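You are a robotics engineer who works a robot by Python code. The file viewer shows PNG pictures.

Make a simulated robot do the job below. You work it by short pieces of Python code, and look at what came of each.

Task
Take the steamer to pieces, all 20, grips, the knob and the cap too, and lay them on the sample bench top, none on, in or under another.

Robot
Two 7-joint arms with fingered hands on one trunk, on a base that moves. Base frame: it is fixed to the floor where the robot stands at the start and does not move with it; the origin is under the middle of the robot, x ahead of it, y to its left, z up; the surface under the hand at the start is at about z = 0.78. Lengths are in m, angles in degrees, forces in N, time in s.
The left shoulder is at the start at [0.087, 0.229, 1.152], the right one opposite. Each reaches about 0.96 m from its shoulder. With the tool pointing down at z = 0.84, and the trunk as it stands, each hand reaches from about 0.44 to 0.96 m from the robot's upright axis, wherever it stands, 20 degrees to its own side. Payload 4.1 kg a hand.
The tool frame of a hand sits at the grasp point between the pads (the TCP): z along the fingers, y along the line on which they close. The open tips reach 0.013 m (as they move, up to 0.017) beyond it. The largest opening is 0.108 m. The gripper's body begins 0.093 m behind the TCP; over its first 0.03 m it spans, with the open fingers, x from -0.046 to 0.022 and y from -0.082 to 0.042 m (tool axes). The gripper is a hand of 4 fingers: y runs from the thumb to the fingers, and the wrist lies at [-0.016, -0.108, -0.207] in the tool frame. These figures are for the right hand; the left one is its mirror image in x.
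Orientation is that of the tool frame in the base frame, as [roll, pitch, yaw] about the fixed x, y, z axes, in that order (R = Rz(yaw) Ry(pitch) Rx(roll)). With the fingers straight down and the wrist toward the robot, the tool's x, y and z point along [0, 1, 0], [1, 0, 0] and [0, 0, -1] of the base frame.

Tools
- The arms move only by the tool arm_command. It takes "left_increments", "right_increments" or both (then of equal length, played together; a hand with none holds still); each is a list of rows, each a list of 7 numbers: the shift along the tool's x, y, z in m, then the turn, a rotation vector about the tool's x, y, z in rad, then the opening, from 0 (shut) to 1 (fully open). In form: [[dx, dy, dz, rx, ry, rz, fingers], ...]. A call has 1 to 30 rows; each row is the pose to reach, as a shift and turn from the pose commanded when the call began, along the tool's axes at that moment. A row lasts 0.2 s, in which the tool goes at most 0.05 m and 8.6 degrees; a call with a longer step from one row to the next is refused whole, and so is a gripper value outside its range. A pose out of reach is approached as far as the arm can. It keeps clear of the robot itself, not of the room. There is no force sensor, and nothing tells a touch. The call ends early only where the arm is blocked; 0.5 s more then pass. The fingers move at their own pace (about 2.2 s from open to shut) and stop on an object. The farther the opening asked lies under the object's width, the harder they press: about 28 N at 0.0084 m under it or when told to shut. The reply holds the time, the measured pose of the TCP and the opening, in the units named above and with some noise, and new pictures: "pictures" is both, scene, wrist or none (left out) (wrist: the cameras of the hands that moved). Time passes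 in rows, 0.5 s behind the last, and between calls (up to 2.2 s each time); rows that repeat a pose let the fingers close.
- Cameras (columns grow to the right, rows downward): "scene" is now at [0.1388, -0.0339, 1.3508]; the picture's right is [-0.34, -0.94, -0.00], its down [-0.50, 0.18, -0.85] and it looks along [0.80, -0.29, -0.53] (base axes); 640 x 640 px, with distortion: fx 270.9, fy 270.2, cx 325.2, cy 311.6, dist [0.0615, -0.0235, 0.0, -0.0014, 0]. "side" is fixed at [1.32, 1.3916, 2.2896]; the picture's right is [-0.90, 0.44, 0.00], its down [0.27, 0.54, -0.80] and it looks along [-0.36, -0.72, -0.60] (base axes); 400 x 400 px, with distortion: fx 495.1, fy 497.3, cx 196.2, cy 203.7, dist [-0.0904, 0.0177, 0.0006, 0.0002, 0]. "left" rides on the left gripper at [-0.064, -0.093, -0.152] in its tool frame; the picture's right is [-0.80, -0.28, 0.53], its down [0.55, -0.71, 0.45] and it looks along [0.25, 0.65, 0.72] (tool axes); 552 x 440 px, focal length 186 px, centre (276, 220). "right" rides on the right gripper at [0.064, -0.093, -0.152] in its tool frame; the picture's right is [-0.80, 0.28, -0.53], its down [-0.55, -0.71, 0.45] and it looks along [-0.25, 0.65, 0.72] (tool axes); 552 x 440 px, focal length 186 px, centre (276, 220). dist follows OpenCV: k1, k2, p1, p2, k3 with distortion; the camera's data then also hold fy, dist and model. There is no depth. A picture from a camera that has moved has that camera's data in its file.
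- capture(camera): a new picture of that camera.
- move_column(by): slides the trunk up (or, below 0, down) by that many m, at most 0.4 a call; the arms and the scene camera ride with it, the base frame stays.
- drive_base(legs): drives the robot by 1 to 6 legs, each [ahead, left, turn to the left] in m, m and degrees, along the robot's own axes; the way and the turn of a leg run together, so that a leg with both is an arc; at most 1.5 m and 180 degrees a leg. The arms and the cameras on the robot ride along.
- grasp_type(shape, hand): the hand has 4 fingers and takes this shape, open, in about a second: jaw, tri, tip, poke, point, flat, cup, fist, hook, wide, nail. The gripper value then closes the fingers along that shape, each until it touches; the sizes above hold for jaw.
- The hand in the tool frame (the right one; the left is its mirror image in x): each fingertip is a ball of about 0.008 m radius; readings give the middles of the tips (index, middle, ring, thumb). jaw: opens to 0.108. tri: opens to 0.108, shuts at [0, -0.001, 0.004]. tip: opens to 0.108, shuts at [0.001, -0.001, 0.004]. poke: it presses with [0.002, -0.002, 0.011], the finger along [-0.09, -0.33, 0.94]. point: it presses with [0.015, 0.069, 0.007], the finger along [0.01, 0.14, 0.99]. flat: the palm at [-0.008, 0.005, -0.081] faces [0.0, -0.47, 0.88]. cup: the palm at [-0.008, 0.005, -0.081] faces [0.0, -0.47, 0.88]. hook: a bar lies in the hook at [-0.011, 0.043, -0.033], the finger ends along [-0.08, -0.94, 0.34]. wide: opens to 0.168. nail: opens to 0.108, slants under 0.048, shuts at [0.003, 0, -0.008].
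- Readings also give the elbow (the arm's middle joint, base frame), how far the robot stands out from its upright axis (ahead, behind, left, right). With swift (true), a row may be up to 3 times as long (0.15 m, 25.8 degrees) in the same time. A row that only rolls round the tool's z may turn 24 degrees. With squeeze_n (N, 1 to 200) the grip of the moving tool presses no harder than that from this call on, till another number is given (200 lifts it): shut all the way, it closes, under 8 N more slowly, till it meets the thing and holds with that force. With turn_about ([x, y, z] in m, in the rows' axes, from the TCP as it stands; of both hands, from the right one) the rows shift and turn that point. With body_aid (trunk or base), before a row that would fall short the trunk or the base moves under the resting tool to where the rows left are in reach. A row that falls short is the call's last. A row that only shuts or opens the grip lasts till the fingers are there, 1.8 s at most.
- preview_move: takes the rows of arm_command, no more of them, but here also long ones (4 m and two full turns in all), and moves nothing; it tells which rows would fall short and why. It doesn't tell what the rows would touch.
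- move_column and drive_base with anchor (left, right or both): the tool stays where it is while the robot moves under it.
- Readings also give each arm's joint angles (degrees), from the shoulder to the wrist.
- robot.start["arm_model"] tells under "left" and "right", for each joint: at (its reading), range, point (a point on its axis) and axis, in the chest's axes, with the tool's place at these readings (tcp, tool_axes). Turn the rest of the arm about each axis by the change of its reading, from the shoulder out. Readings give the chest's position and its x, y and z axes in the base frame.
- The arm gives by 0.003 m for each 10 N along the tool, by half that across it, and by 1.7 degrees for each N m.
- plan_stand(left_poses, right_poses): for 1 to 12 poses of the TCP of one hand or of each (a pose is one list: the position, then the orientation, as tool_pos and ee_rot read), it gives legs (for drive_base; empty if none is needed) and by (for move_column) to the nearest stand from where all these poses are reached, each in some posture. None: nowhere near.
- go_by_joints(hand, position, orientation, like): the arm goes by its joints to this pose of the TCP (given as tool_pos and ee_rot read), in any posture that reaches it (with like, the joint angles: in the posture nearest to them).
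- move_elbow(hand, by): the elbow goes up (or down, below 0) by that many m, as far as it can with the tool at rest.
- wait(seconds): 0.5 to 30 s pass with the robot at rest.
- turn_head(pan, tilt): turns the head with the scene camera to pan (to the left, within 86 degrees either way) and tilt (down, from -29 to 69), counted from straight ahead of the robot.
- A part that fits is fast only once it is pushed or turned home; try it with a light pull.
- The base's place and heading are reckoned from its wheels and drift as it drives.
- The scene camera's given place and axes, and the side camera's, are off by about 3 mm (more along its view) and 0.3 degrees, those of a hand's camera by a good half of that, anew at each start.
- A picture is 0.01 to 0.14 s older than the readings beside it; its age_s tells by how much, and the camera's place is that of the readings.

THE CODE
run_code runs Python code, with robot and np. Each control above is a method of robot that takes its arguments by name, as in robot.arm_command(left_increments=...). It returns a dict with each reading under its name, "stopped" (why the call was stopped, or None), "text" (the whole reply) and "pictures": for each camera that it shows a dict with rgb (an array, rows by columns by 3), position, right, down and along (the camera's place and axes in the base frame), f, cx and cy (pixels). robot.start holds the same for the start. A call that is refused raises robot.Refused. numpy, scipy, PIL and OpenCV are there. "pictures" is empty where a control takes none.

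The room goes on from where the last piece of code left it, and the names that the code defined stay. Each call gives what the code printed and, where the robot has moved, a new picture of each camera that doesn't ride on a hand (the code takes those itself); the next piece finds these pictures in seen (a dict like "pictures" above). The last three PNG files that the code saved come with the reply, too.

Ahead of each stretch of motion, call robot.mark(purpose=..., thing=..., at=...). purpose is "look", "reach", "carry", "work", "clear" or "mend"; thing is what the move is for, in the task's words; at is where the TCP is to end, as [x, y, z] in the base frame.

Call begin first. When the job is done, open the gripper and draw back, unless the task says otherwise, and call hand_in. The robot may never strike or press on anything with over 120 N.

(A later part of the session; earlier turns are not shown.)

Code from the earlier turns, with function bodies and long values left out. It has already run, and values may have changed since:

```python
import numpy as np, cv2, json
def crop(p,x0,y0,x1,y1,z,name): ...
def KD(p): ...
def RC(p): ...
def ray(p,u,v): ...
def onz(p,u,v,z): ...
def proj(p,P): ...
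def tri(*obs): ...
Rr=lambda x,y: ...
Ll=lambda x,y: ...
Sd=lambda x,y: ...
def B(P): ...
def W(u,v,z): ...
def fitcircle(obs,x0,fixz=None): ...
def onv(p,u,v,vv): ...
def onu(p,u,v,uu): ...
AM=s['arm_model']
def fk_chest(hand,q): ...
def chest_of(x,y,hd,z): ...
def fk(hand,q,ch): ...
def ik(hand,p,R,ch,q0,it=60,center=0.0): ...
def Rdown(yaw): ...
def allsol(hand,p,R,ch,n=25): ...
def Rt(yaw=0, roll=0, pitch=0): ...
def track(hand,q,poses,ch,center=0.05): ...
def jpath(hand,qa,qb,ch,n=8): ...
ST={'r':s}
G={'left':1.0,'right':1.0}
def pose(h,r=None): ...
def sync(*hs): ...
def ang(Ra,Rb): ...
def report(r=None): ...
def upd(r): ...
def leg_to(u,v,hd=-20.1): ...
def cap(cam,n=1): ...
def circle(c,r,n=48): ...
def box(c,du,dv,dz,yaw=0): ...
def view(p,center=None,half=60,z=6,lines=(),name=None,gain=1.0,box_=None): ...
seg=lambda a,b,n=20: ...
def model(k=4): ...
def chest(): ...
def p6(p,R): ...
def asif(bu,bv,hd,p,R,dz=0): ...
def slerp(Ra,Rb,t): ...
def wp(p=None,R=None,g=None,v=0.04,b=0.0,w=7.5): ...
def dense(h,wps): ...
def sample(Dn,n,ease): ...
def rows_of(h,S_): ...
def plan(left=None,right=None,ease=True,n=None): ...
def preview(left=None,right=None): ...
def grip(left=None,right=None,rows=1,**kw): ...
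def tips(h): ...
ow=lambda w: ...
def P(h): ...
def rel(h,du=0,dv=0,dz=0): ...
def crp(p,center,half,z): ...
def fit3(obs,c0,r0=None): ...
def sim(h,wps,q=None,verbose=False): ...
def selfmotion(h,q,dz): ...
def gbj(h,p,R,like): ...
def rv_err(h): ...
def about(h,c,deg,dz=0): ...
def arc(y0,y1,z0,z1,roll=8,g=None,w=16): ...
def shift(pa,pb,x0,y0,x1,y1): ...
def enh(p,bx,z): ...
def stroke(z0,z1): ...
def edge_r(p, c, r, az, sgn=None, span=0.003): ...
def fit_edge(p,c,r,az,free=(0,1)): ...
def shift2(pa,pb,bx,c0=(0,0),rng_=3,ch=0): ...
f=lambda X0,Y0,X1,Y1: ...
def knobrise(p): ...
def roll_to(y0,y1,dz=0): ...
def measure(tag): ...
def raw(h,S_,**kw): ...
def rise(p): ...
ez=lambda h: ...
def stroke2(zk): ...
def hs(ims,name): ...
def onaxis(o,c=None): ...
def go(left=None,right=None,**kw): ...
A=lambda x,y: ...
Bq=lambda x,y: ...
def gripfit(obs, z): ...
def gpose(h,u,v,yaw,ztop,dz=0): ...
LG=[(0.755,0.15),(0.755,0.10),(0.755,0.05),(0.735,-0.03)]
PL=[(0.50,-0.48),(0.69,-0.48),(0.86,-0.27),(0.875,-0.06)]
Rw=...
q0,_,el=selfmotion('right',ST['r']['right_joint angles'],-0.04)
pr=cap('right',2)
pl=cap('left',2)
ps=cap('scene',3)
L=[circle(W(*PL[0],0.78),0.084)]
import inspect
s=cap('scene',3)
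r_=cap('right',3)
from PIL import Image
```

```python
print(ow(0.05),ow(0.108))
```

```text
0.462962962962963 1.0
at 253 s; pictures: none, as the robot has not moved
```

```python
robot.mark(purpose='carry',thing='top perforated plate',at=W(0.50,-0.48,0.797).tolist())
go(right=[wp(W(0.50,-0.48,0.802),v=0.006),wp(W(0.50,-0.48,0.7965),v=0.003)])
r_=cap('right',3)
view(r_,W(0.50,-0.48,0.78),(130,110),4,[circle(W(0.50,-0.48,0.783),0.084)],name='r.png',gain=1.3)
```

```text
t 253.9 stopped None base [0.1001, 0.0692, -33.1] chest z 1.2373
  left B [0.7553 0.1492 0.8564] err mm [ 0.3 -0.8  0.9] deg 0.3 w 0.0692 tri q [  89   50 -110   96 -131   52  -78] elb [0.59 0.4  1.29]
  right B [ 0.4995 -0.4813  0.7993] err mm [-0.5 -1.3  2.8] deg 0.4 w 0.0198 tri q [  0  44 -10 111  22 -68  36] elb [ 0.06 -0.41  0.96]
r.png origin 133 153 zoom 4
at 254 s; pictures: scene, side, r.png
```

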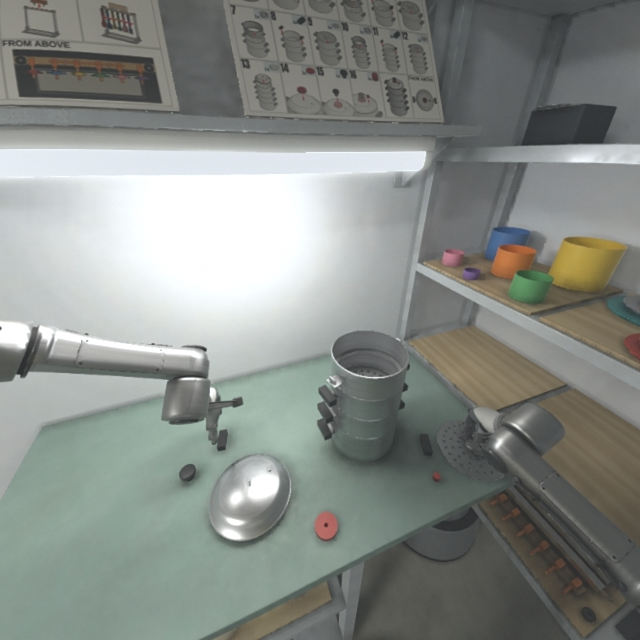

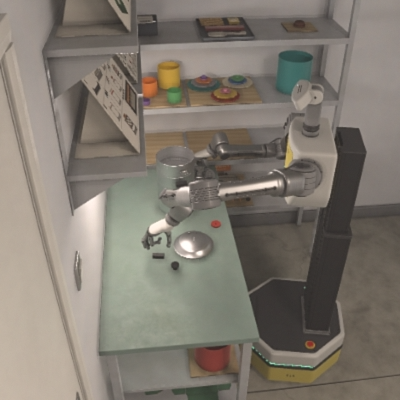

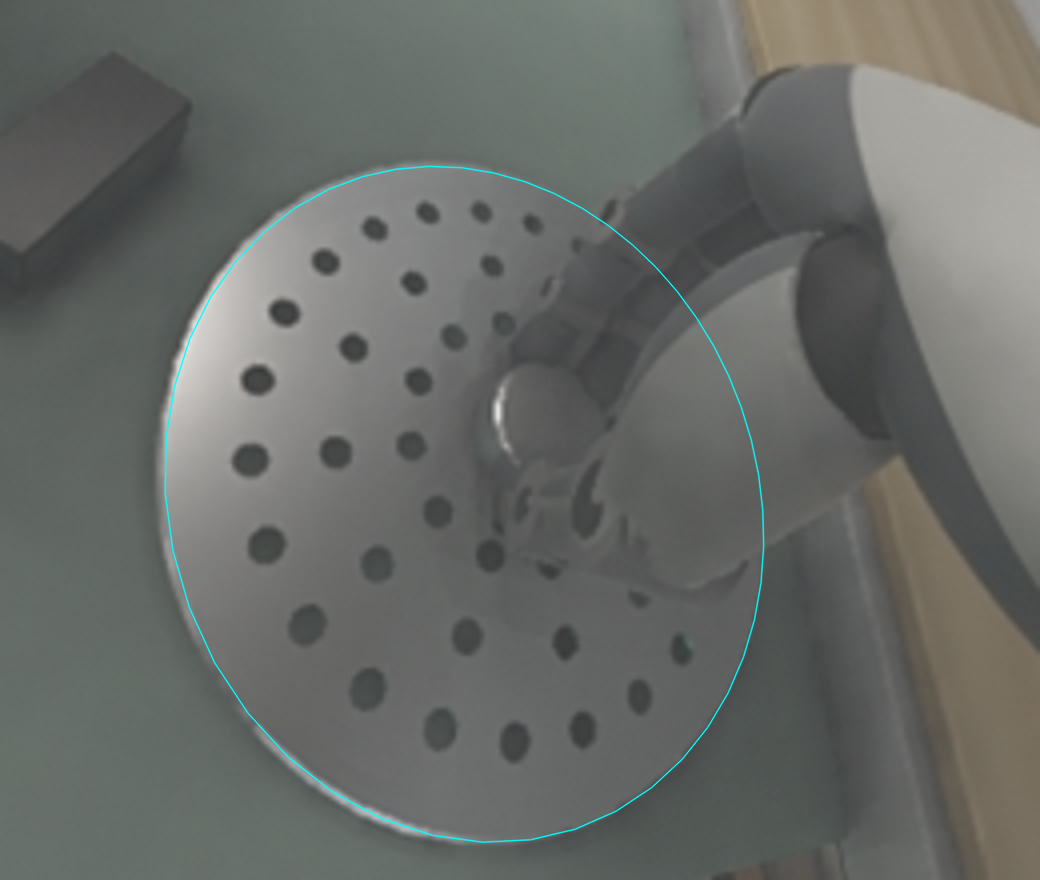

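```python
def ringpose(c,yaw,z,rad=0.088,pitch=22):
    a=np.radians(yaw); return W(c[0]-rad*np.cos(a),c[1]-rad*np.sin(a),z),Rt(yaw,0,pitch)
SC=(0.647,-0.228)
pp,RR=ringpose(SC,-35,1.04)
pl,Rl=ringpose((0.88,0.49),-10,0.826)
Lw=[wp(W(0.64,-0.01,1.10),RR,ow(0.04),b=0.08),wp(pp+[0,0,0.07],b=0.0),wp(pp),wp(pp+[0,0,0.04],b=0.02),wp(W(0.64,0.0,1.07),b=0.1),wp(pl+[0,0,0.07],Rl,b=0.05),wp(pl)]
print(sim('left',Lw,verbose=True))
print(np.round(ST['r']['left_fingertips'],4), np.round(ST['r']['right_fingertips'],4))
print(AM['left']['range'])
```

```text
[0.75 0.14 0.87] [  90.   50. -110.   98. -132.   53.  -78.] 0.0 [0.58 0.4  1.3 ] [0.64 0.16 1.08]
[0.73 0.12 0.9 ] [  93.   51. -109.  104. -135.   55.  -76.] 0.0 [0.58 0.4  1.32] [0.61 0.15 1.1 ]
[0.72 0.1  0.93] [  96.   52. -108.  109. -137.   56.  -76.] 0.0 [0.58 0.4  1.34] [0.59 0.15 1.12]
[0.7  0.08 0.96] [  98.   52. -106.  114. -139.   57.  -76.] 0.0 [0.57 0.4  1.36] [0.57 0.14 1.15]
[0.69 0.06 0.99] [ 101.   53. -105.  117. -140.   58.  -76.] 0.0 [0.57 0.4  1.37] [0.56 0.13 1.17]
[0.67 0.04 1.03] [ 104.   53. -103.  121. -141.   59.  -77.] 0.0 [0.56 0.39 1.39] [0.54 0.12 1.2 ]
[0.66 0.02 1.06] [ 107.   52. -102.  123. -141.   59.  -77.] 0.0 [0.56 0.39 1.41] [0.52 0.11 1.22]
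[ 0.64 -0.01  1.08] [ 110.   50. -100.  124. -140.   60.  -78.] 0.0 [0.56 0.37 1.42] [0.51 0.1  1.24]
[ 0.63 -0.04  1.1 ] [ 111.   47.  -98.  123. -139.   61.  -77.] 0.0 [0.56 0.34 1.43] [0.49 0.07 1.25]
[ 0.61 -0.08  1.1 ] [ 113.   41.  -96.  121. -137.   63.  -77.] 0.0 [0.56 0.31 1.43] [0.48 0.04 1.26]
[ 0.6  -0.11  1.11] [ 114.   36.  -94.  117. -135.   66.  -76.] 0.0 [0.56 0.27 1.43] [0.46 0.   1.26]
[ 0.58 -0.15  1.11] [ 115.   30.  -93.  112. -134.   67.  -76.] 0.0 [0.55 0.23 1.43] [ 0.45 -0.04  1.26]
[ 0.57 -0.18  1.1 ] [ 114.   25.  -92.  109. -134.   68.  -75.] 0.0 [0.55 0.2  1.42] [ 0.44 -0.06  1.25]
[ 0.57 -0.18  1.06] [ 111.   23.  -94.  109. -139.   70.  -72.] 0.0 [0.56 0.19 1.4 ] [ 0.44 -0.06  1.21]
[ 0.57 -0.18  1.06] [ 111.   23.  -94.  109. -139.   70.  -72.] 0.0 [0.56 0.19 1.4 ] [ 0.44 -0.06  1.21]
[ 0.58 -0.15  1.08] [ 112.   28.  -94.  113. -138.   68.  -73.] 0.0 [0.56 0.22 1.41] [ 0.45 -0.03  1.23]
[ 0.6  -0.11  1.08] [ 111.   34.  -96.  118. -140.   67.  -73.] 0.0 [0.56 0.26 1.42] [0.46 0.   1.23]
[ 0.61 -0.08  1.07] [ 111.   40.  -98.  121. -142.   65.  -73.] 0.0 [0.57 0.3  1.42] [0.48 0.04 1.23]
[ 0.63 -0.04  1.07] [ 110.   45. -100.  125. -144.   63.  -74.] 0.0 [0.56 0.34 1.42] [0.49 0.08 1.22]
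[ 0.64 -0.    1.06] [ 108.   51. -102.  127. -147.   61.  -74.] 0.0 [0.56 0.37 1.41] [0.5  0.11 1.22]
[0.65 0.04 1.06] [ 107.   56. -104.  129. -150.   59.  -74.] 0.0 [0.55 0.41 1.41] [0.51 0.15 1.21]
[0.66 0.07 1.04] [ 105.   61. -106.  131. -153.   57.  -75.] 0.0 [0.54 0.44 1.4 ] [0.52 0.18 1.2 ]
[0.67 0.11 1.03] [ 104.   65. -108.  131. -156.   55.  -75.] 0.0 [0.53 0.47 1.39] [0.53 0.21 1.18]
[0.68 0.14 1.02] [ 102.   70. -110.  131. -159.   52.  -75.] 0.0 [0.52 0.5  1.39] [0.53 0.24 1.17]
[0.69 0.18 1.01] [  97.   75. -108.  131. -161.   50.  -78.] 0.0 [0.5  0.53 1.37] [0.54 0.27 1.16]
[0.71 0.22 1.  ] [  88.   81. -101.  129. -161.   47.  -84.] 0.0 [0.48 0.57 1.34] [0.55 0.3  1.15]
[0.72 0.25 0.98] [  79.   85.  -93.  127. -161.   43.  -89.] 0.0 [0.46 0.6  1.32] [0.56 0.34 1.13]
[0.73 0.29 0.97] [  70.   88.  -86.  124. -161.   39.  -92.] 0.0 [0.44 0.62 1.31] [0.57 0.37 1.12]
[0.74 0.32 0.96] [  62.   90.  -80.  120. -161.   35.  -94.] 0.0 [0.42 0.63 1.29] [0.58 0.4  1.11]
[0.75 0.36 0.95] [  54.   92.  -74.  116. -161.   31.  -96.] 0.0 [0.4  0.64 1.28] [0.58 0.43 1.1 ]
[0.76 0.4  0.93] [  47.   92.  -69.  111. -161.   26.  -97.] 0.0 [0.39 0.65 1.28] [0.59 0.46 1.08]
[0.77 0.43 0.92] [  42.   93.  -65.  106. -161.   22.  -98.] 0.0 [0.38 0.65 1.27] [0.6  0.49 1.07]
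[0.78 0.47 0.91] [  38.   92.  -63.  101. -161.   18.  -99.] 0.0 [0.38 0.65 1.26] [0.61 0.52 1.06]
[0.79 0.5  0.88] [  32.   90.  -58.   95. -161.   14. -101.] 0.0 [0.38 0.66 1.24] [0.62 0.55 1.04]
[0.79 0.51 0.85] [  25.   85.  -50.   90. -161.   13. -106.] 0.0 [0.37 0.65 1.2 ] [0.62 0.55 1.  ]
[0.79 0.51 0.83] [  22.   82.  -47.   87. -161.   12. -109.] 0.0 [0.37 0.65 1.18] [0.62 0.55 0.98]
(array([  21.8955,   81.7233,  -47.3592,   87.3989, -160.9827,   12.0146, -109.051 ]), np.float64(8.28657165507291e-05), array([ 0.188, -0.062]), array([0.37, 0.65, 1.18]))
[[-0.0087  0.0419  0.0037]
 [ 0.0082  0.0429  0.0044]
 [ 0.0273 -0.0074 -0.0597]
 [ 0.005  -0.0425  0.003 ]] [[ 0.0105  0.0185  0.0053]
 [-0.0087  0.0171  0.0037]
 [-0.0268 -0.0045 -0.0704]
 [-0.0007 -0.0223  0.0032]]
[[-66.0, 170.0], [-23.0, 147.0], [-147.0, 147.0], [2.0, 144.0], [-164.0, 164.0], [-115.0, 115.0], [-172.0, 172.0]]
at 254 s; pictures: none, as the robot has not moved
```

```python
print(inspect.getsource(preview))
print(preview(Lw,None))
for yaw in (-40,-25,10,25):
    pl,Rl=ringpose((0.88,0.49),yaw,0.826)
    L2=Lw[:5]+[wp(pl+[0,0,0.07],Rl,b=0.05),wp(pl)]
    print(yaw,sim('left',L2))
```

```text
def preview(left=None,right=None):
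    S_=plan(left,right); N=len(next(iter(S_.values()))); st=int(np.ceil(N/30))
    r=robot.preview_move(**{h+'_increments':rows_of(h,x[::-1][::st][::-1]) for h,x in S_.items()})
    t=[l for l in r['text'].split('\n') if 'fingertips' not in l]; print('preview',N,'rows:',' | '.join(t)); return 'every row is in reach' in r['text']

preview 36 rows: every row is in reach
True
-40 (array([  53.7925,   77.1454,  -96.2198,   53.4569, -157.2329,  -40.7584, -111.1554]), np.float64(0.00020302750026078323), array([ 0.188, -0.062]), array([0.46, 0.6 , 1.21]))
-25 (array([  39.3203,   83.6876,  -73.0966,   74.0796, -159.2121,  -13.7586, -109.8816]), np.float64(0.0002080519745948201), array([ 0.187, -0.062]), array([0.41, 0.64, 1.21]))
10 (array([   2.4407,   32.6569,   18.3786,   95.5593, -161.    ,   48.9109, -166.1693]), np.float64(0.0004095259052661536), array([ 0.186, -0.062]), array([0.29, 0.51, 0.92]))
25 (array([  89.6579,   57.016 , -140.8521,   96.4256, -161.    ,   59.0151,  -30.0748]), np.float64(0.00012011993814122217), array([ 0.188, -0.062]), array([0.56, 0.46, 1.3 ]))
at 254 s; pictures: scene, side
```

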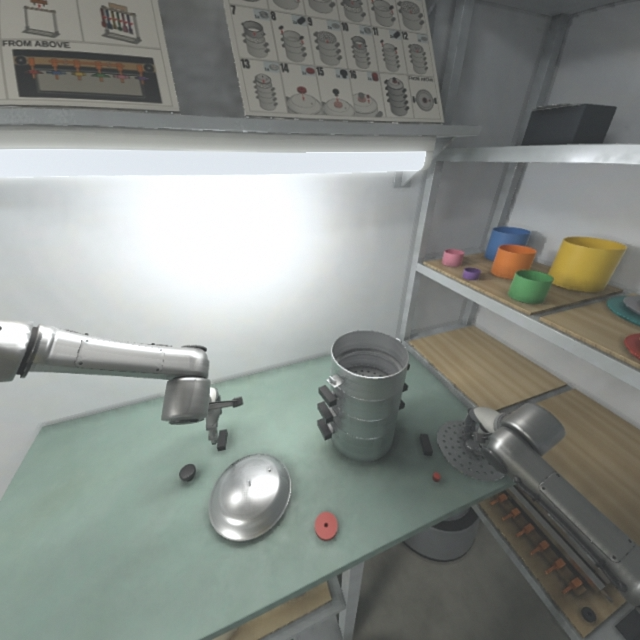

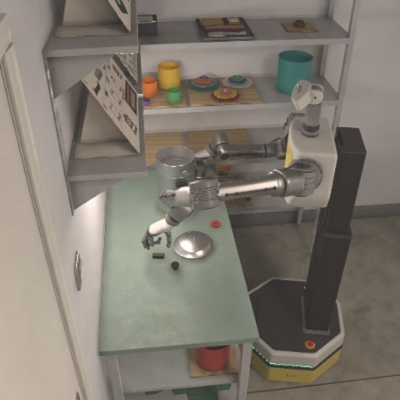

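```python
robot.mark(purpose='clear',thing='top perforated plate',at=W(0.52,-0.46,0.85).tolist())
go(right=[wp(W(0.50,-0.48,0.7958),None,ow(0.05))],quiet=True)
robot.mark(purpose='reach',thing='top ring',at=pp.tolist())
go(left=[wp(W(0.64,-0.01,1.10),RR,ow(0.04),b=0.08),wp(pp+[0,0,0.065])],
   right=[wp(W(0.50,-0.48,0.825),v=0.015,b=0.01),wp(W(0.55,-0.42,0.88),None,ow(0.074),v=0.02)])
l_=cap('left',3); s=cap('scene',3); r_=cap('right',3)
Ls=[circle(W(*SC,1.07),0.089)]
hs([view(l_,W(*SC,1.05),(170,150),3,Ls,gain=1.2),view(s,W(*SC,1.05),(75,75),6,Ls)],'a.png')
Image.fromarray(r_['rgb']).resize((1104,880),Image.LANCZOS).save('r.png')
```

```text
t 260.6 stopped None base [0.1, 0.0692, -33.1] chest z 1.238
  left B [ 0.575  -0.1784  1.106 ] err mm [ 0.1 -0.9  1. ] deg 0.3 w 0.0428 tri q [ 115   27  -91  110 -133   69  -75] elb [0.55 0.21 1.43]
  right B [ 0.55   -0.4217  0.8805] err mm [ 0.  -1.7  0.5] deg 0.4 w 0.074 tri q [ 11  43 -14 119  22 -84  42] elb [ 0.13 -0.42  0.97]
at 261 s; pictures: scene, side, a.png, r.png
```

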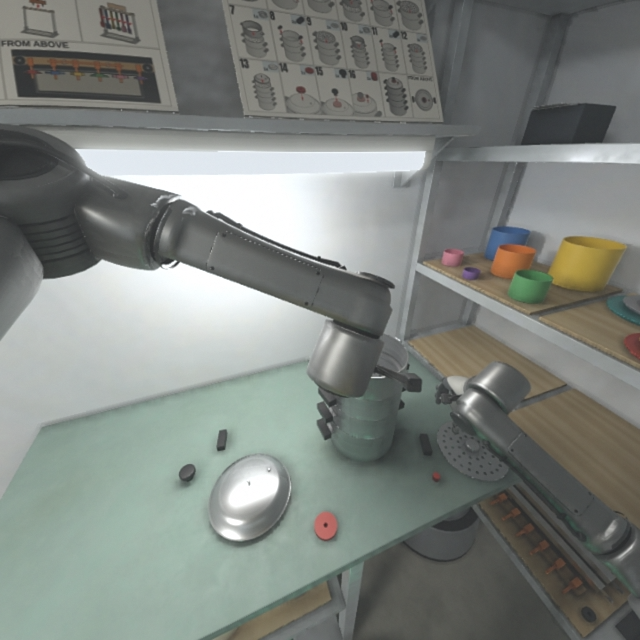

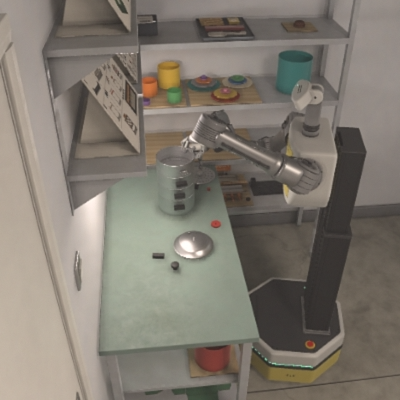

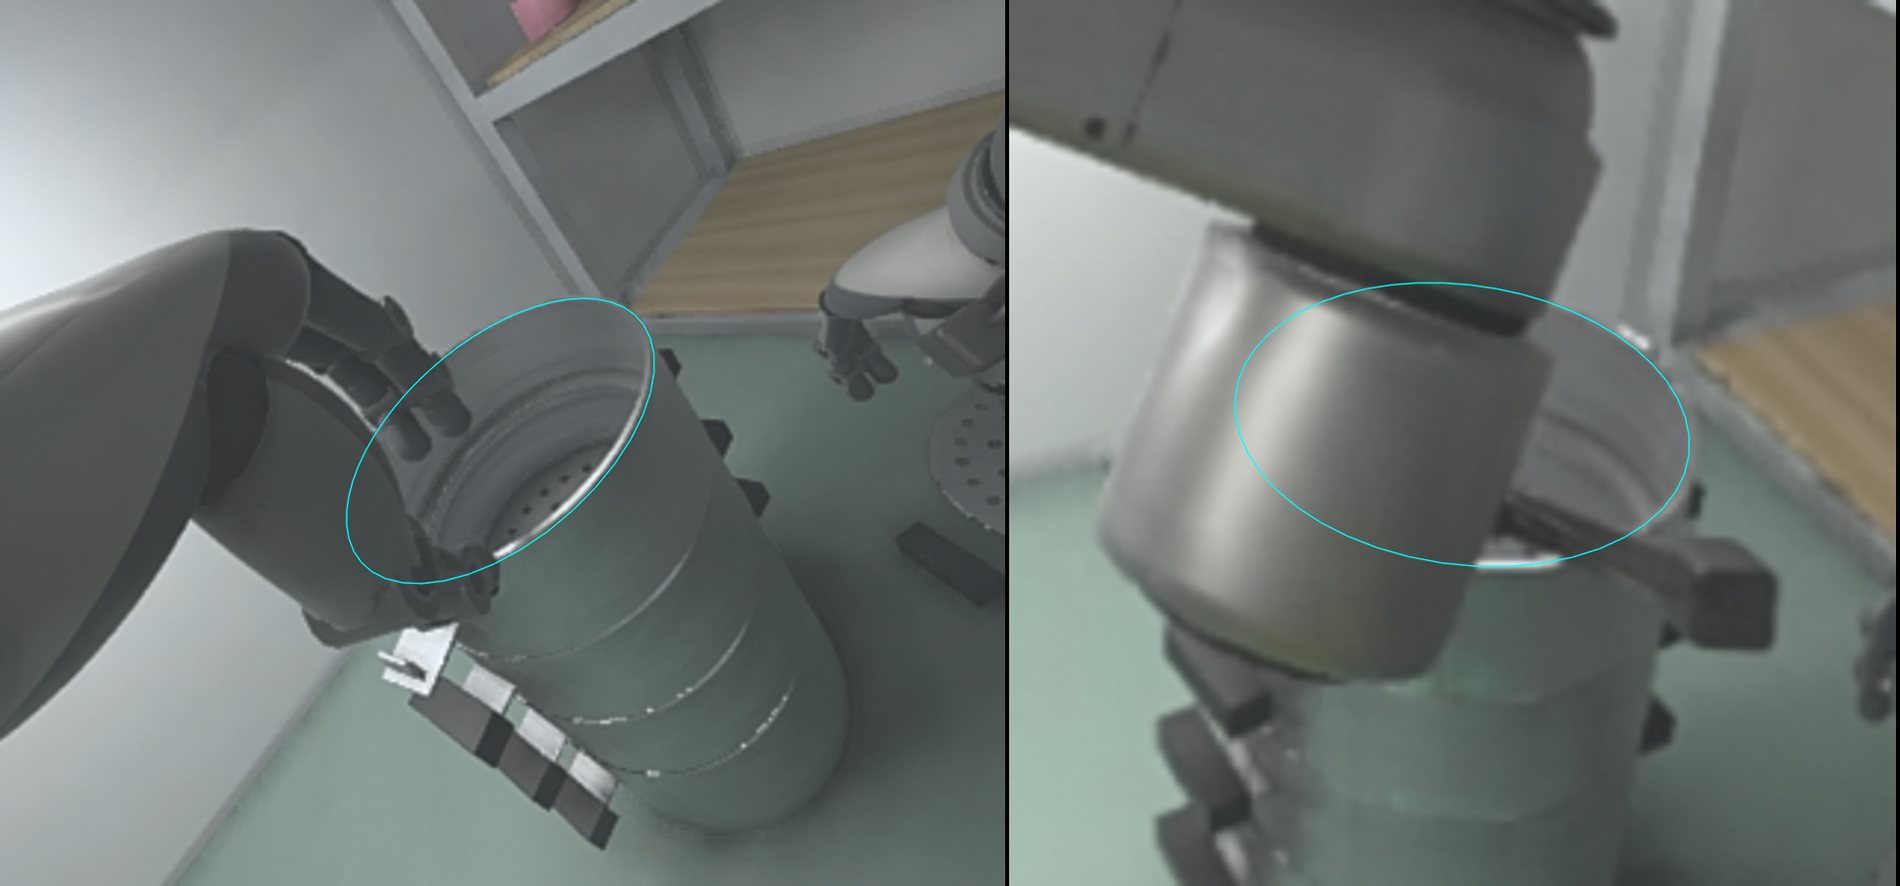

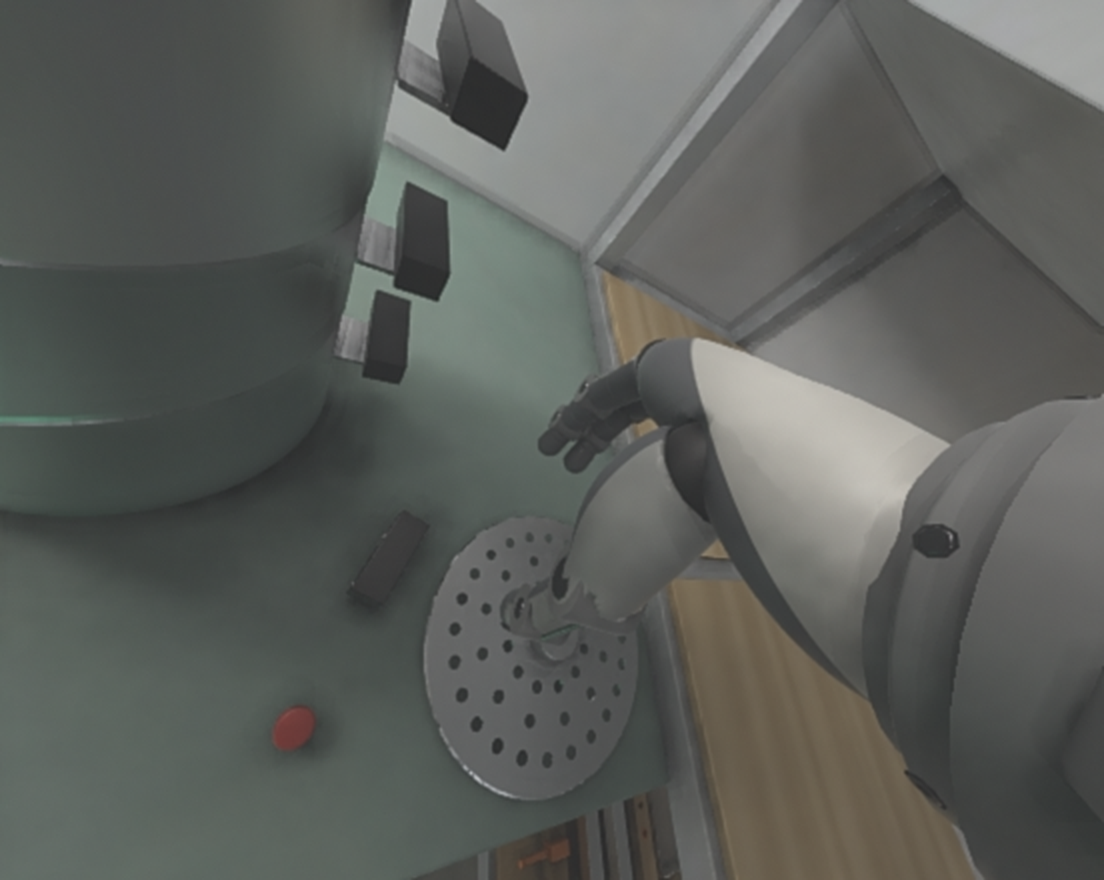

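```python
pp,RR=ringpose(SC,-35,1.04,rad=0.089)
go(left=[wp(pp+[0,0,0.02],v=0.025),wp(pp,None,ow(0.03),v=0.012)],quiet=True)
grip(left=0.0,squeeze_n=16)
print(np.round(ST['r']['left_fingertips'],4)); print([ (round(np.linalg.norm(B(t)[:2]-SC),4),round(t[2],4)) for t in tips('left')])
l_=cap('left',3)
hs([view(l_,W(*SC,1.05),(190,170),3,Ls,gain=1.2)],'a.png')
```

```text
t 263.6 stopped None base [0.1001, 0.0692, -33.1] chest z 1.2379
  left B [ 0.5737 -0.1786  1.0418] err mm [-0.4 -1.7  1.8] deg 0.4 w 0.0 tri q [ 109   22  -95  110 -141   71  -70] elb [0.56 0.19 1.38]
  right B [ 0.5502 -0.4218  0.8803] err mm [ 0.2 -1.8  0.3] deg 0.4 w 0.074 tri q [ 11  43 -14 119  22 -84  42] elb [ 0.13 -0.42  0.96]
[[-0.0083  0.0054  0.005 ]
 [ 0.0093  0.0053  0.0034]
 [ 0.0267 -0.0067 -0.0621]
 [-0.001  -0.0082  0.0026]]
[(np.float64(0.082), np.float64(1.0392)), (np.float64(0.0826), np.float64(1.0406)), (np.float64(0.1203), np.float64(1.097)), (np.float64(0.095), np.float64(1.0364))]
at 264 s; pictures: scene, side, a.png
```

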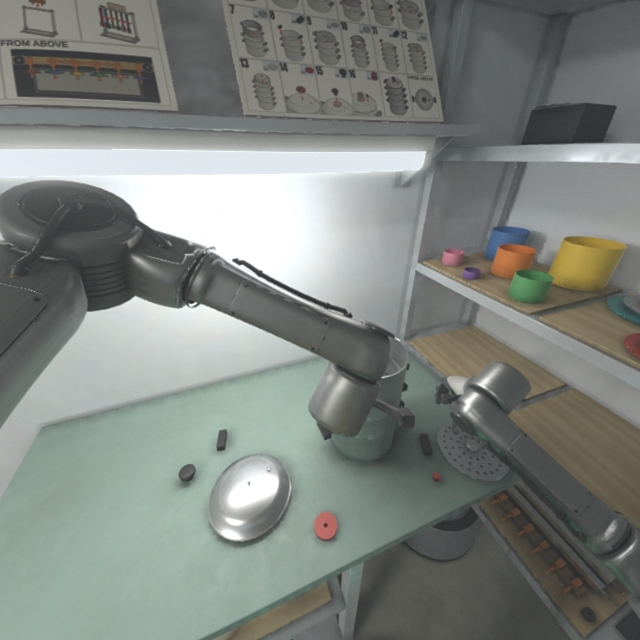

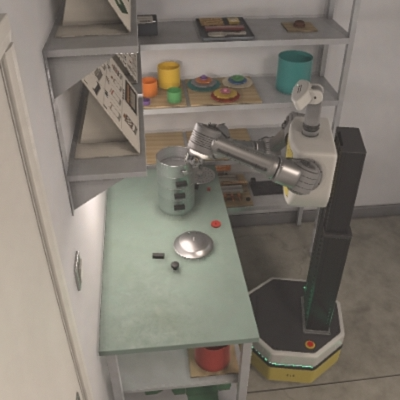

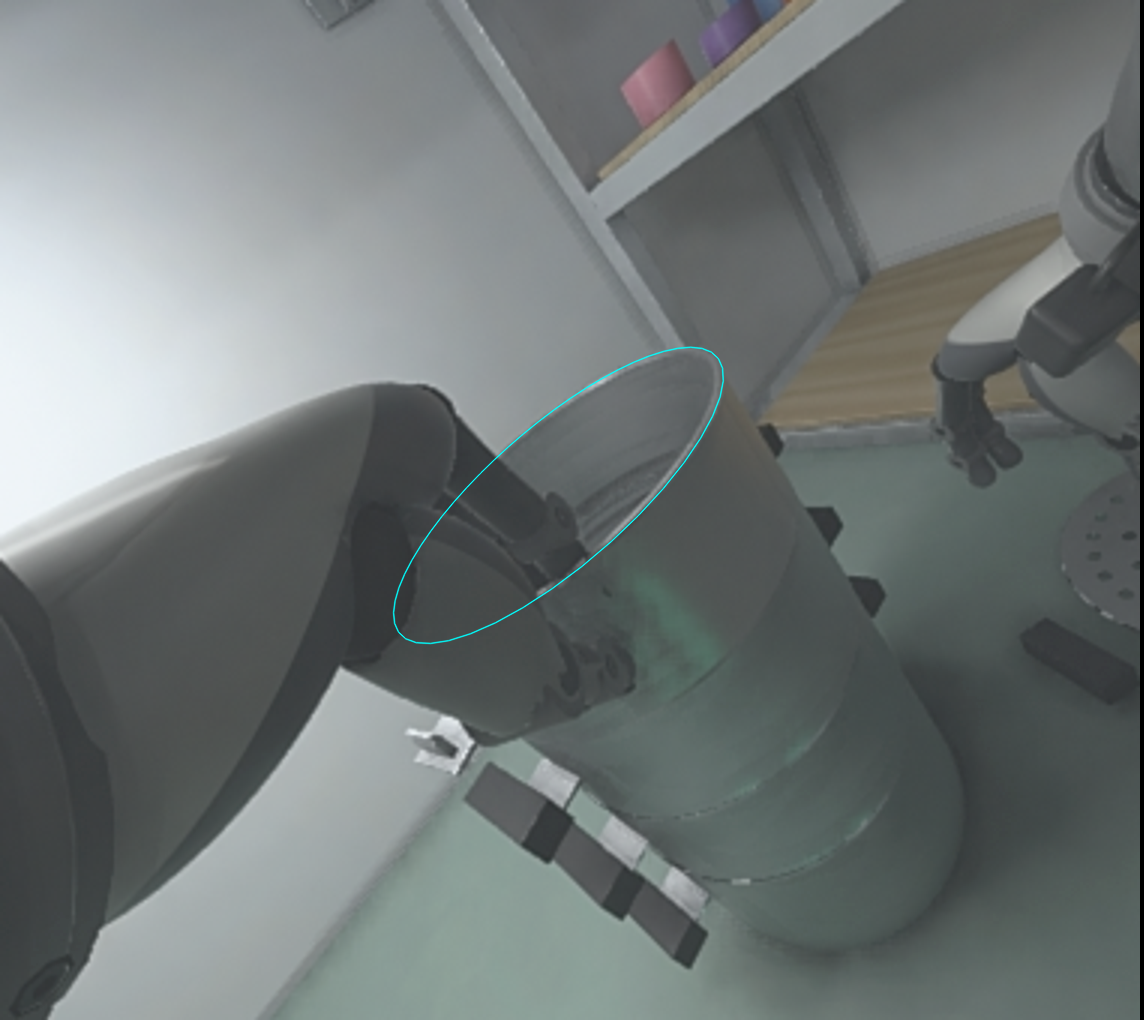

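```python
pl,Rl=ringpose((0.88,0.49),-10,0.826,rad=0.089)
robot.mark(purpose='carry',thing='top ring',at=pl.tolist())
go(left=[wp(pp+[0,0,0.009],v=0.003),wp(pp+[0,0,0.03],v=0.007)])
print(np.round(ST['r']['left_fingertips'],4))
l_=cap('left',3); r_=cap('right',3)
Ls=[circle(W(*SC,1.10),0.089),circle(W(*SC,1.034),0.089),circle(W(*SC,1.004),0.089)]
hs([view(l_,W(*SC,1.05),(190,170),3,Ls,gain=1.2),view(cap('side',4),W(*SC,1.0),(50,60),8,Ls)],'a.png')
```

```text
t 265.5 stopped None base [0.1, 0.0692, -33.1] chest z 1.238
  left B [ 0.5738 -0.1782  1.0708] err mm [-0.3 -1.2  0.8] deg 0.5 w 0.0 tri q [ 112   24  -93  111 -138   70  -73] elb [0.55 0.2  1.41]
  right B [ 0.5502 -0.4218  0.8803] err mm [ 0.2 -1.8  0.3] deg 0.4 w 0.074 tri q [ 11  43 -14 119  22 -84  42] elb [ 0.13 -0.42  0.97]
[[-0.0084  0.0063  0.0038]
 [ 0.0097  0.0059  0.0051]
 [ 0.027  -0.0042 -0.0708]
 [-0.001  -0.0082  0.0026]]
at 265 s; pictures: scene, side, a.png
```

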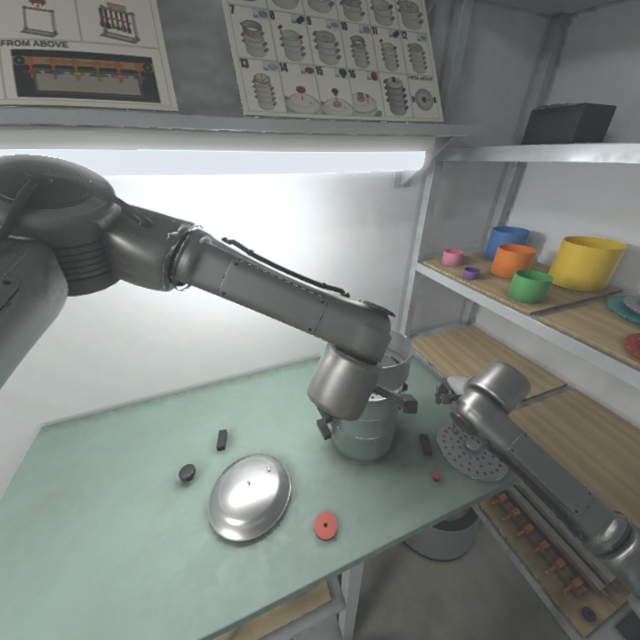

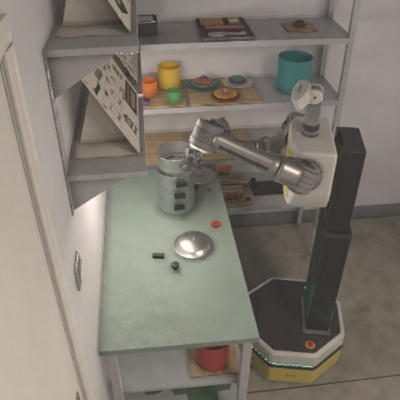

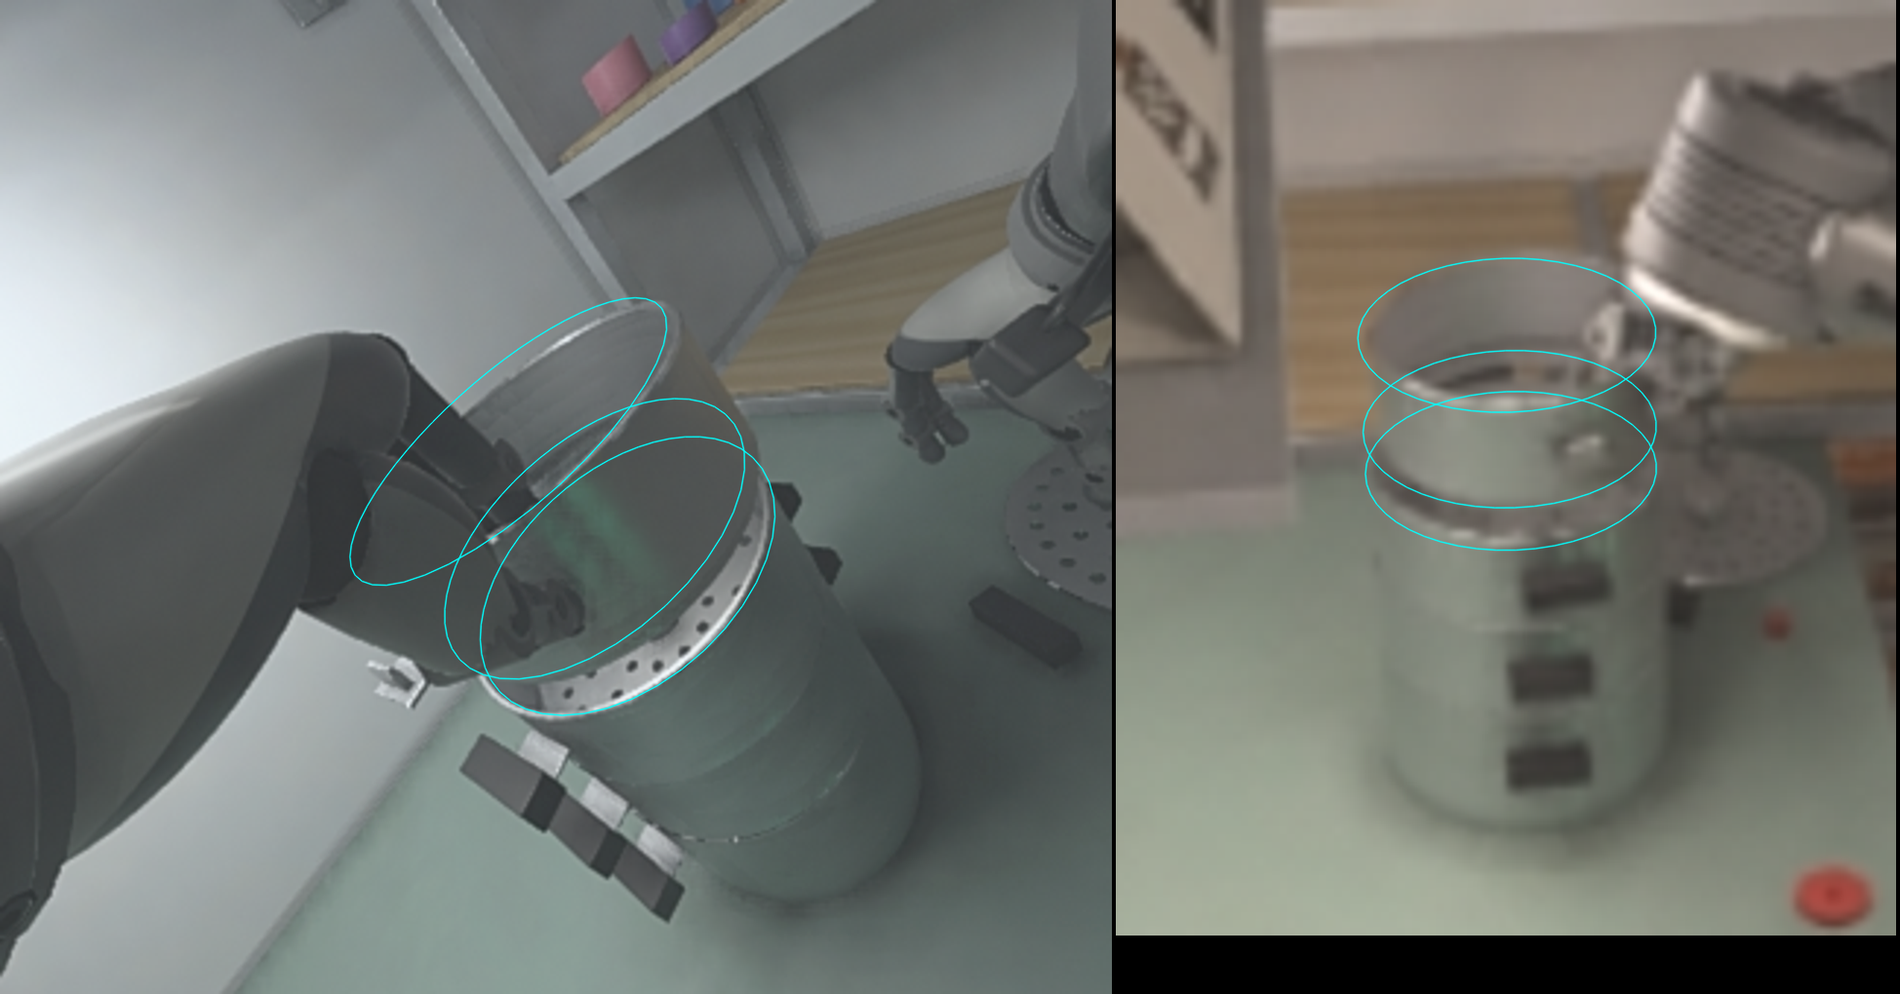

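```python
r_a=r_
gp,gR=gpose('right',0.667,-0.34,10,0.992,-0.0015)
Lw=[wp(pp+[0,0,0.048],v=0.015,b=0.012),wp(W(0.64,0.0,1.08),v=0.032,b=0.1),wp(pl+[0,0,0.09],Rt(-10,0,24),v=0.035,b=0.06),wp(pl+[0,0,0.03],v=0.018)]
Rw=[wp(W(0.59,-0.42,1.0),Rt(-10),b=0.06),wp(W(0.64,-0.375,1.05),gR,b=0.02),wp(gp+[0,0,0.045])]
print(sim('right',Rw))
go(Lw,Rw)
l_=cap('left',3); r_=cap('right',3); s=cap('scene',3); sd=cap('side',4)
c=(0.88,0.49)
Ls=[circle(W(*c,0.886),0.089),circle(W(*c,0.82),0.089),circle(W(*c,0.78),0.089)]
hs([view(l_,W(*c,0.84),(170,150),3,Ls,gain=1.2),view(sd,W(*c,0.83),(50,50),8,Ls)],'a.png')
```

```text
(array([ 38.9817,  45.6258, -17.2671, 109.6909,  52.4279, -87.828 ,  18.2422]), np.float64(1.0417841860196384e-05), array([-0.464, -0.414]), array([ 0.28, -0.44,  1.06]))
t 272.1 stopped None base [0.1001, 0.0692, -33.1] chest z 1.2402
  left B [0.7932 0.503  0.8545] err mm [ 0.9 -2.4 -1.5] deg 0.3 w 0.0 tri q [  20   84  -44   92 -164   13 -105] elb [0.36 0.66 1.2 ]
  right B [ 0.6676 -0.3411  1.0328] err mm [ 0.7 -1.8  0.8] deg 0.1 w 0.074 tri q [ 39  46 -17 110  53 -88  18] elb [ 0.27 -0.44  1.06]
at 272 s; pictures: scene, side, a.png
```

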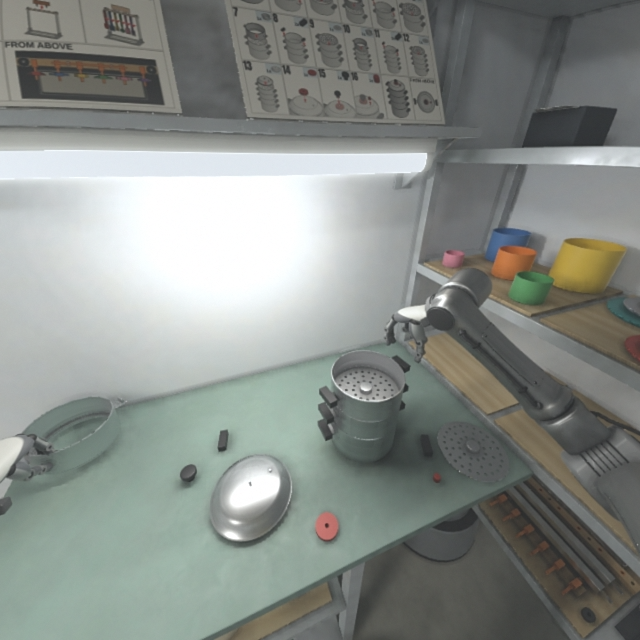

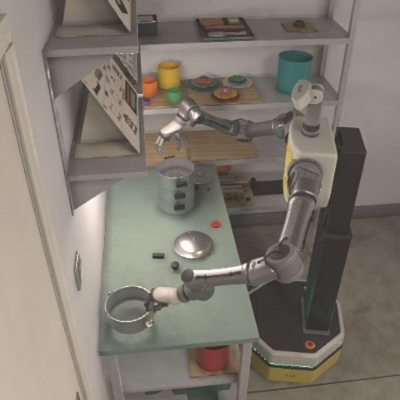

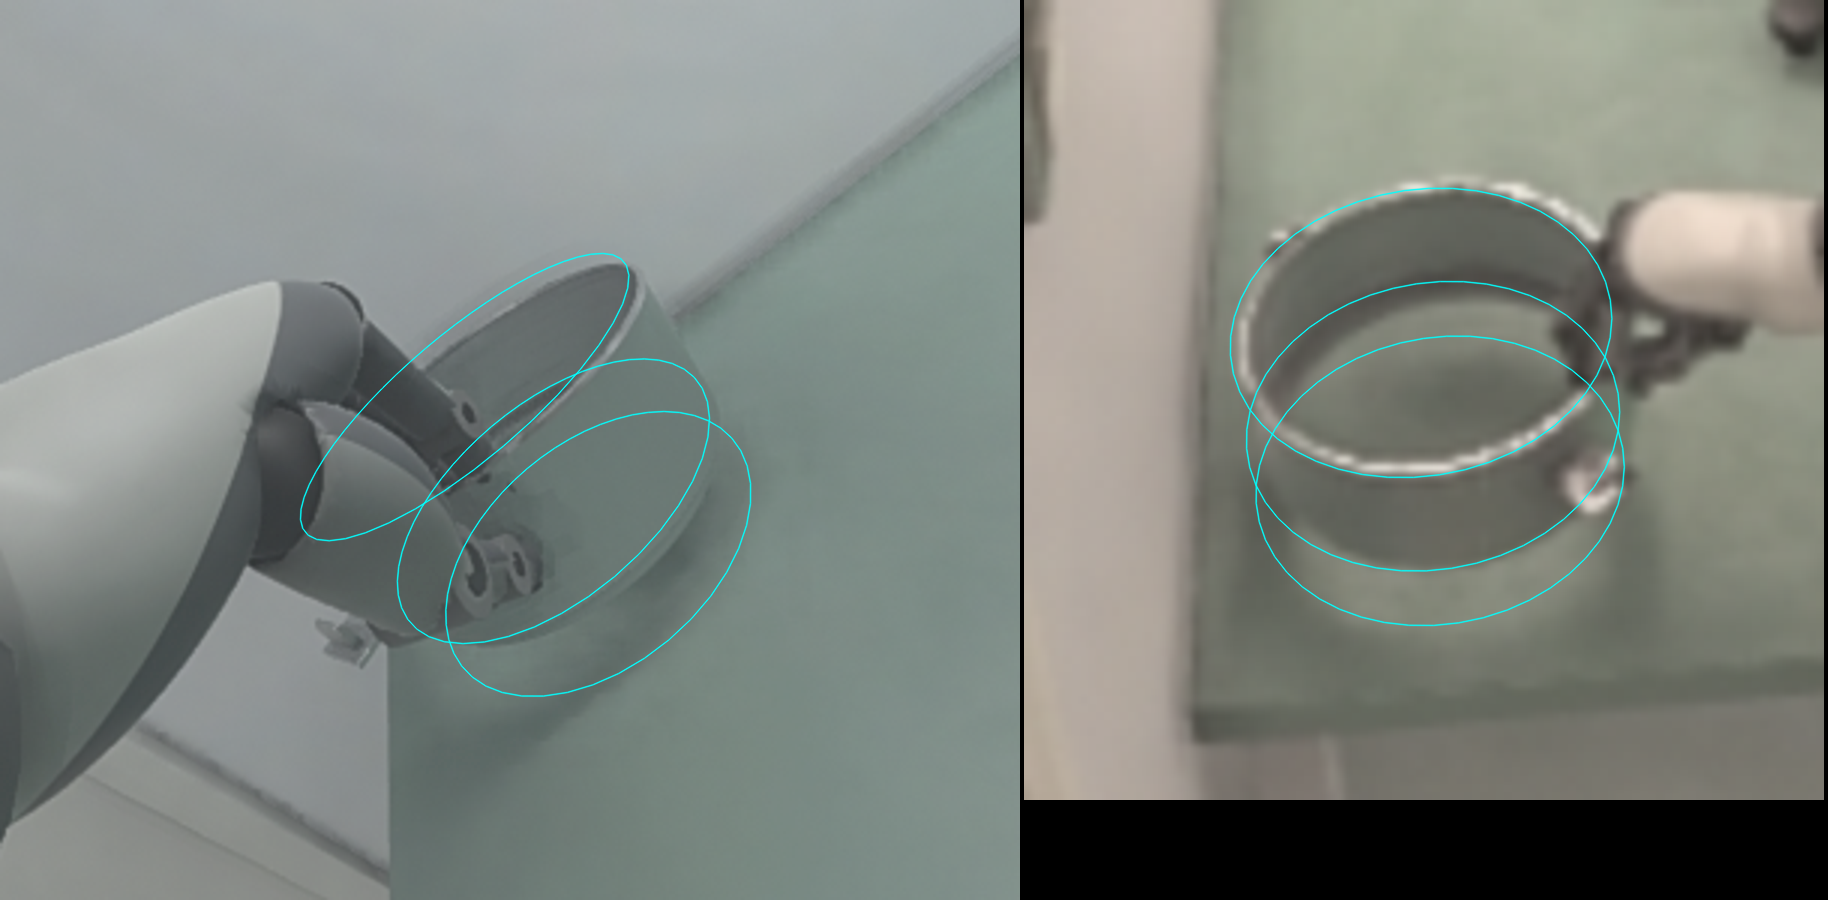

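```python
r_b=r_; s_b=s
pl,Rl=ringpose((0.88,0.49),-10,0.822,rad=0.089,pitch=26)
go(left=[wp(pl+[0,0,0.012],Rl,v=0.01),wp(pl,v=0.004)])
l_=cap('left',3); s=cap('scene',3); sd=cap('side',4)
c=(0.88,0.487)
Ls=[circle(W(*c,0.852),0.089),circle(W(*c,0.78),0.086)]
hs([view(l_,W(*c,0.82),(170,150),3,Ls,gain=1.2),view(s,W(*c,0.82),(70,60),6,Ls)],'a.png')
```

```text
t 274.2 stopped None base [0.1001, 0.0692, -33.1] chest z 1.2358
  left B [0.7931 0.504  0.8262] err mm [ 0.7 -1.4  4.2] deg 0.6 w 0.0 tri q [  10   77  -32   87 -162   11 -116] elb [0.34 0.65 1.14]
  right B [ 0.6679 -0.3401  1.0334] err mm [ 1.1 -0.9  1.4] deg 0.1 w 0.074 tri q [ 39  46 -17 110  53 -88  18] elb [ 0.28 -0.44  1.06]
at 274 s; pictures: scene, side, a.png
```

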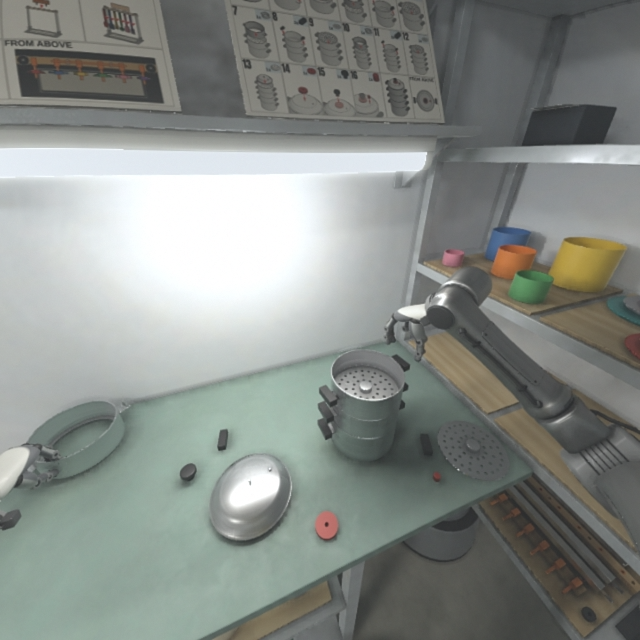

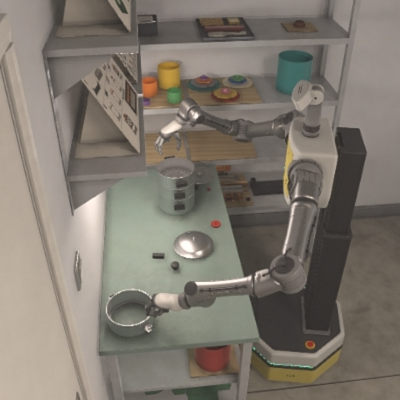

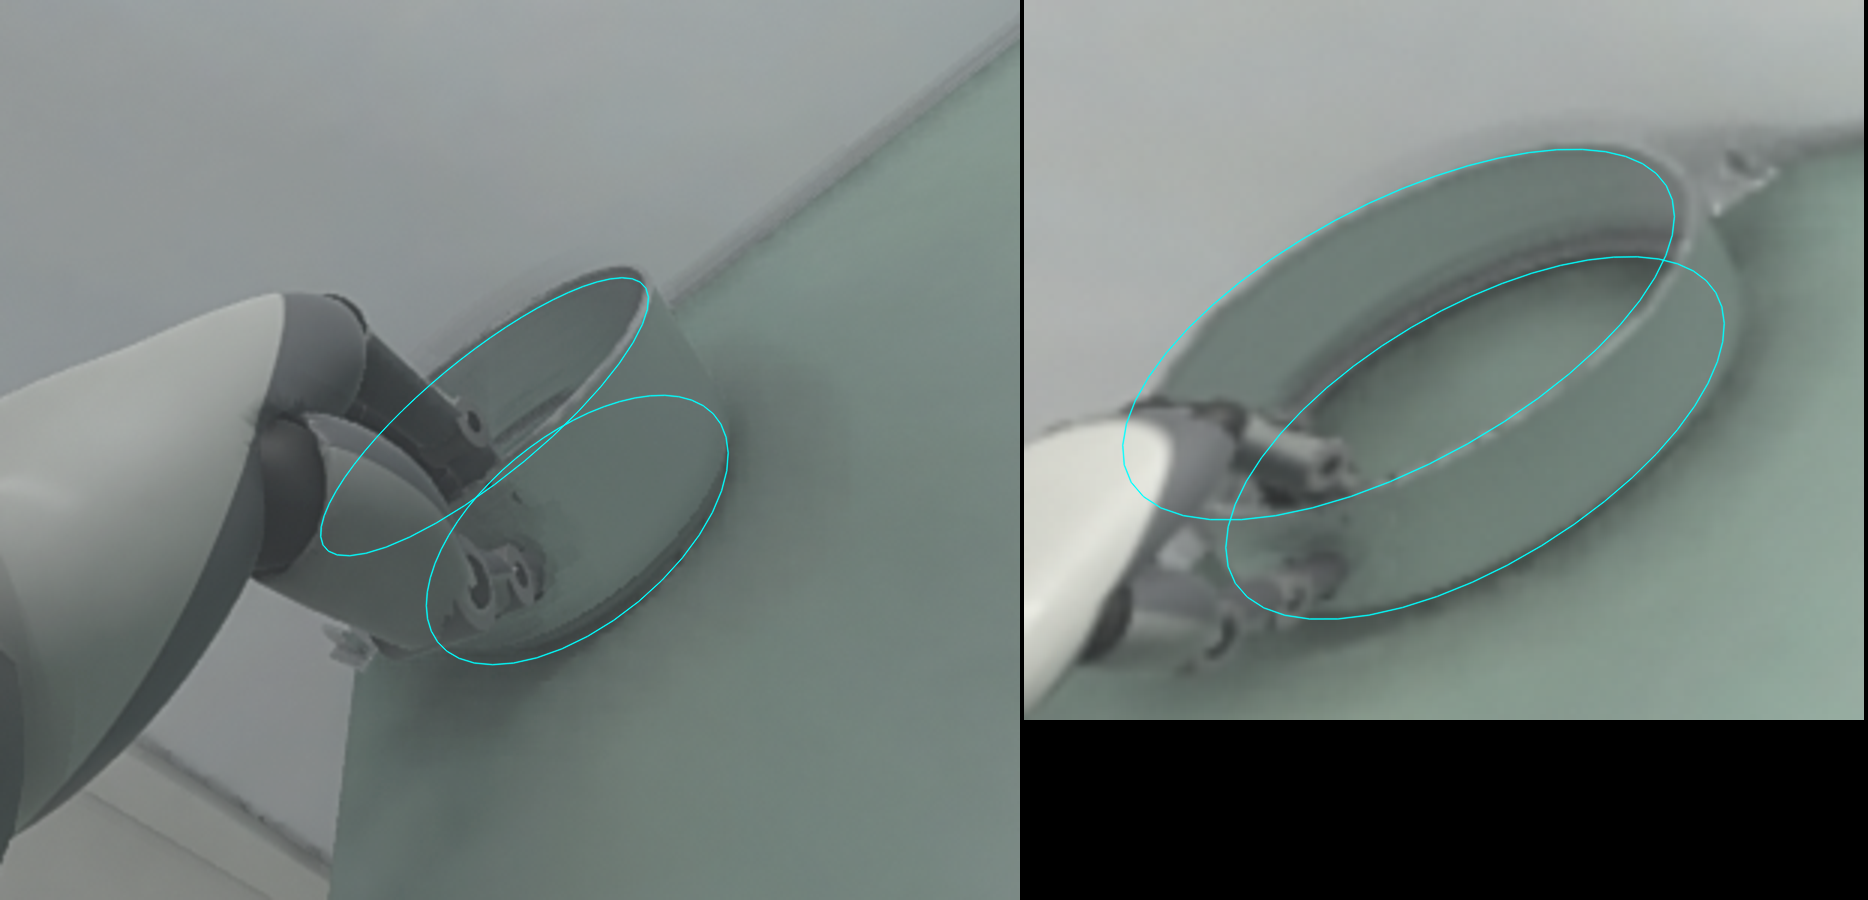

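```python
r_b=cap('right',4)
gc=W(0.667,-0.34,0.992)
Lg=box(gc,0.0505,0.019,0.0135,10)
Lp=[circle(W(*SC,1.004),0.089),circle(W(*SC,0.9585),0.0155)]
hs([view(r_b,gc,(45,45),10,Lg,gain=1.3),view(s,gc,(30,30),15,Lg,gain=1.2)],'a.png')
hs([view(r_b,W(*SC,0.98),(110,110),4,Lp,gain=1.3),view(s,W(*SC,0.98),(55,55),8,Lp+box(W(0.628,-0.116,0.992),0.0505,0.019,0.0135,10))],'b.png')
```

```text
at 274 s; pictures: a.png, b.png
```

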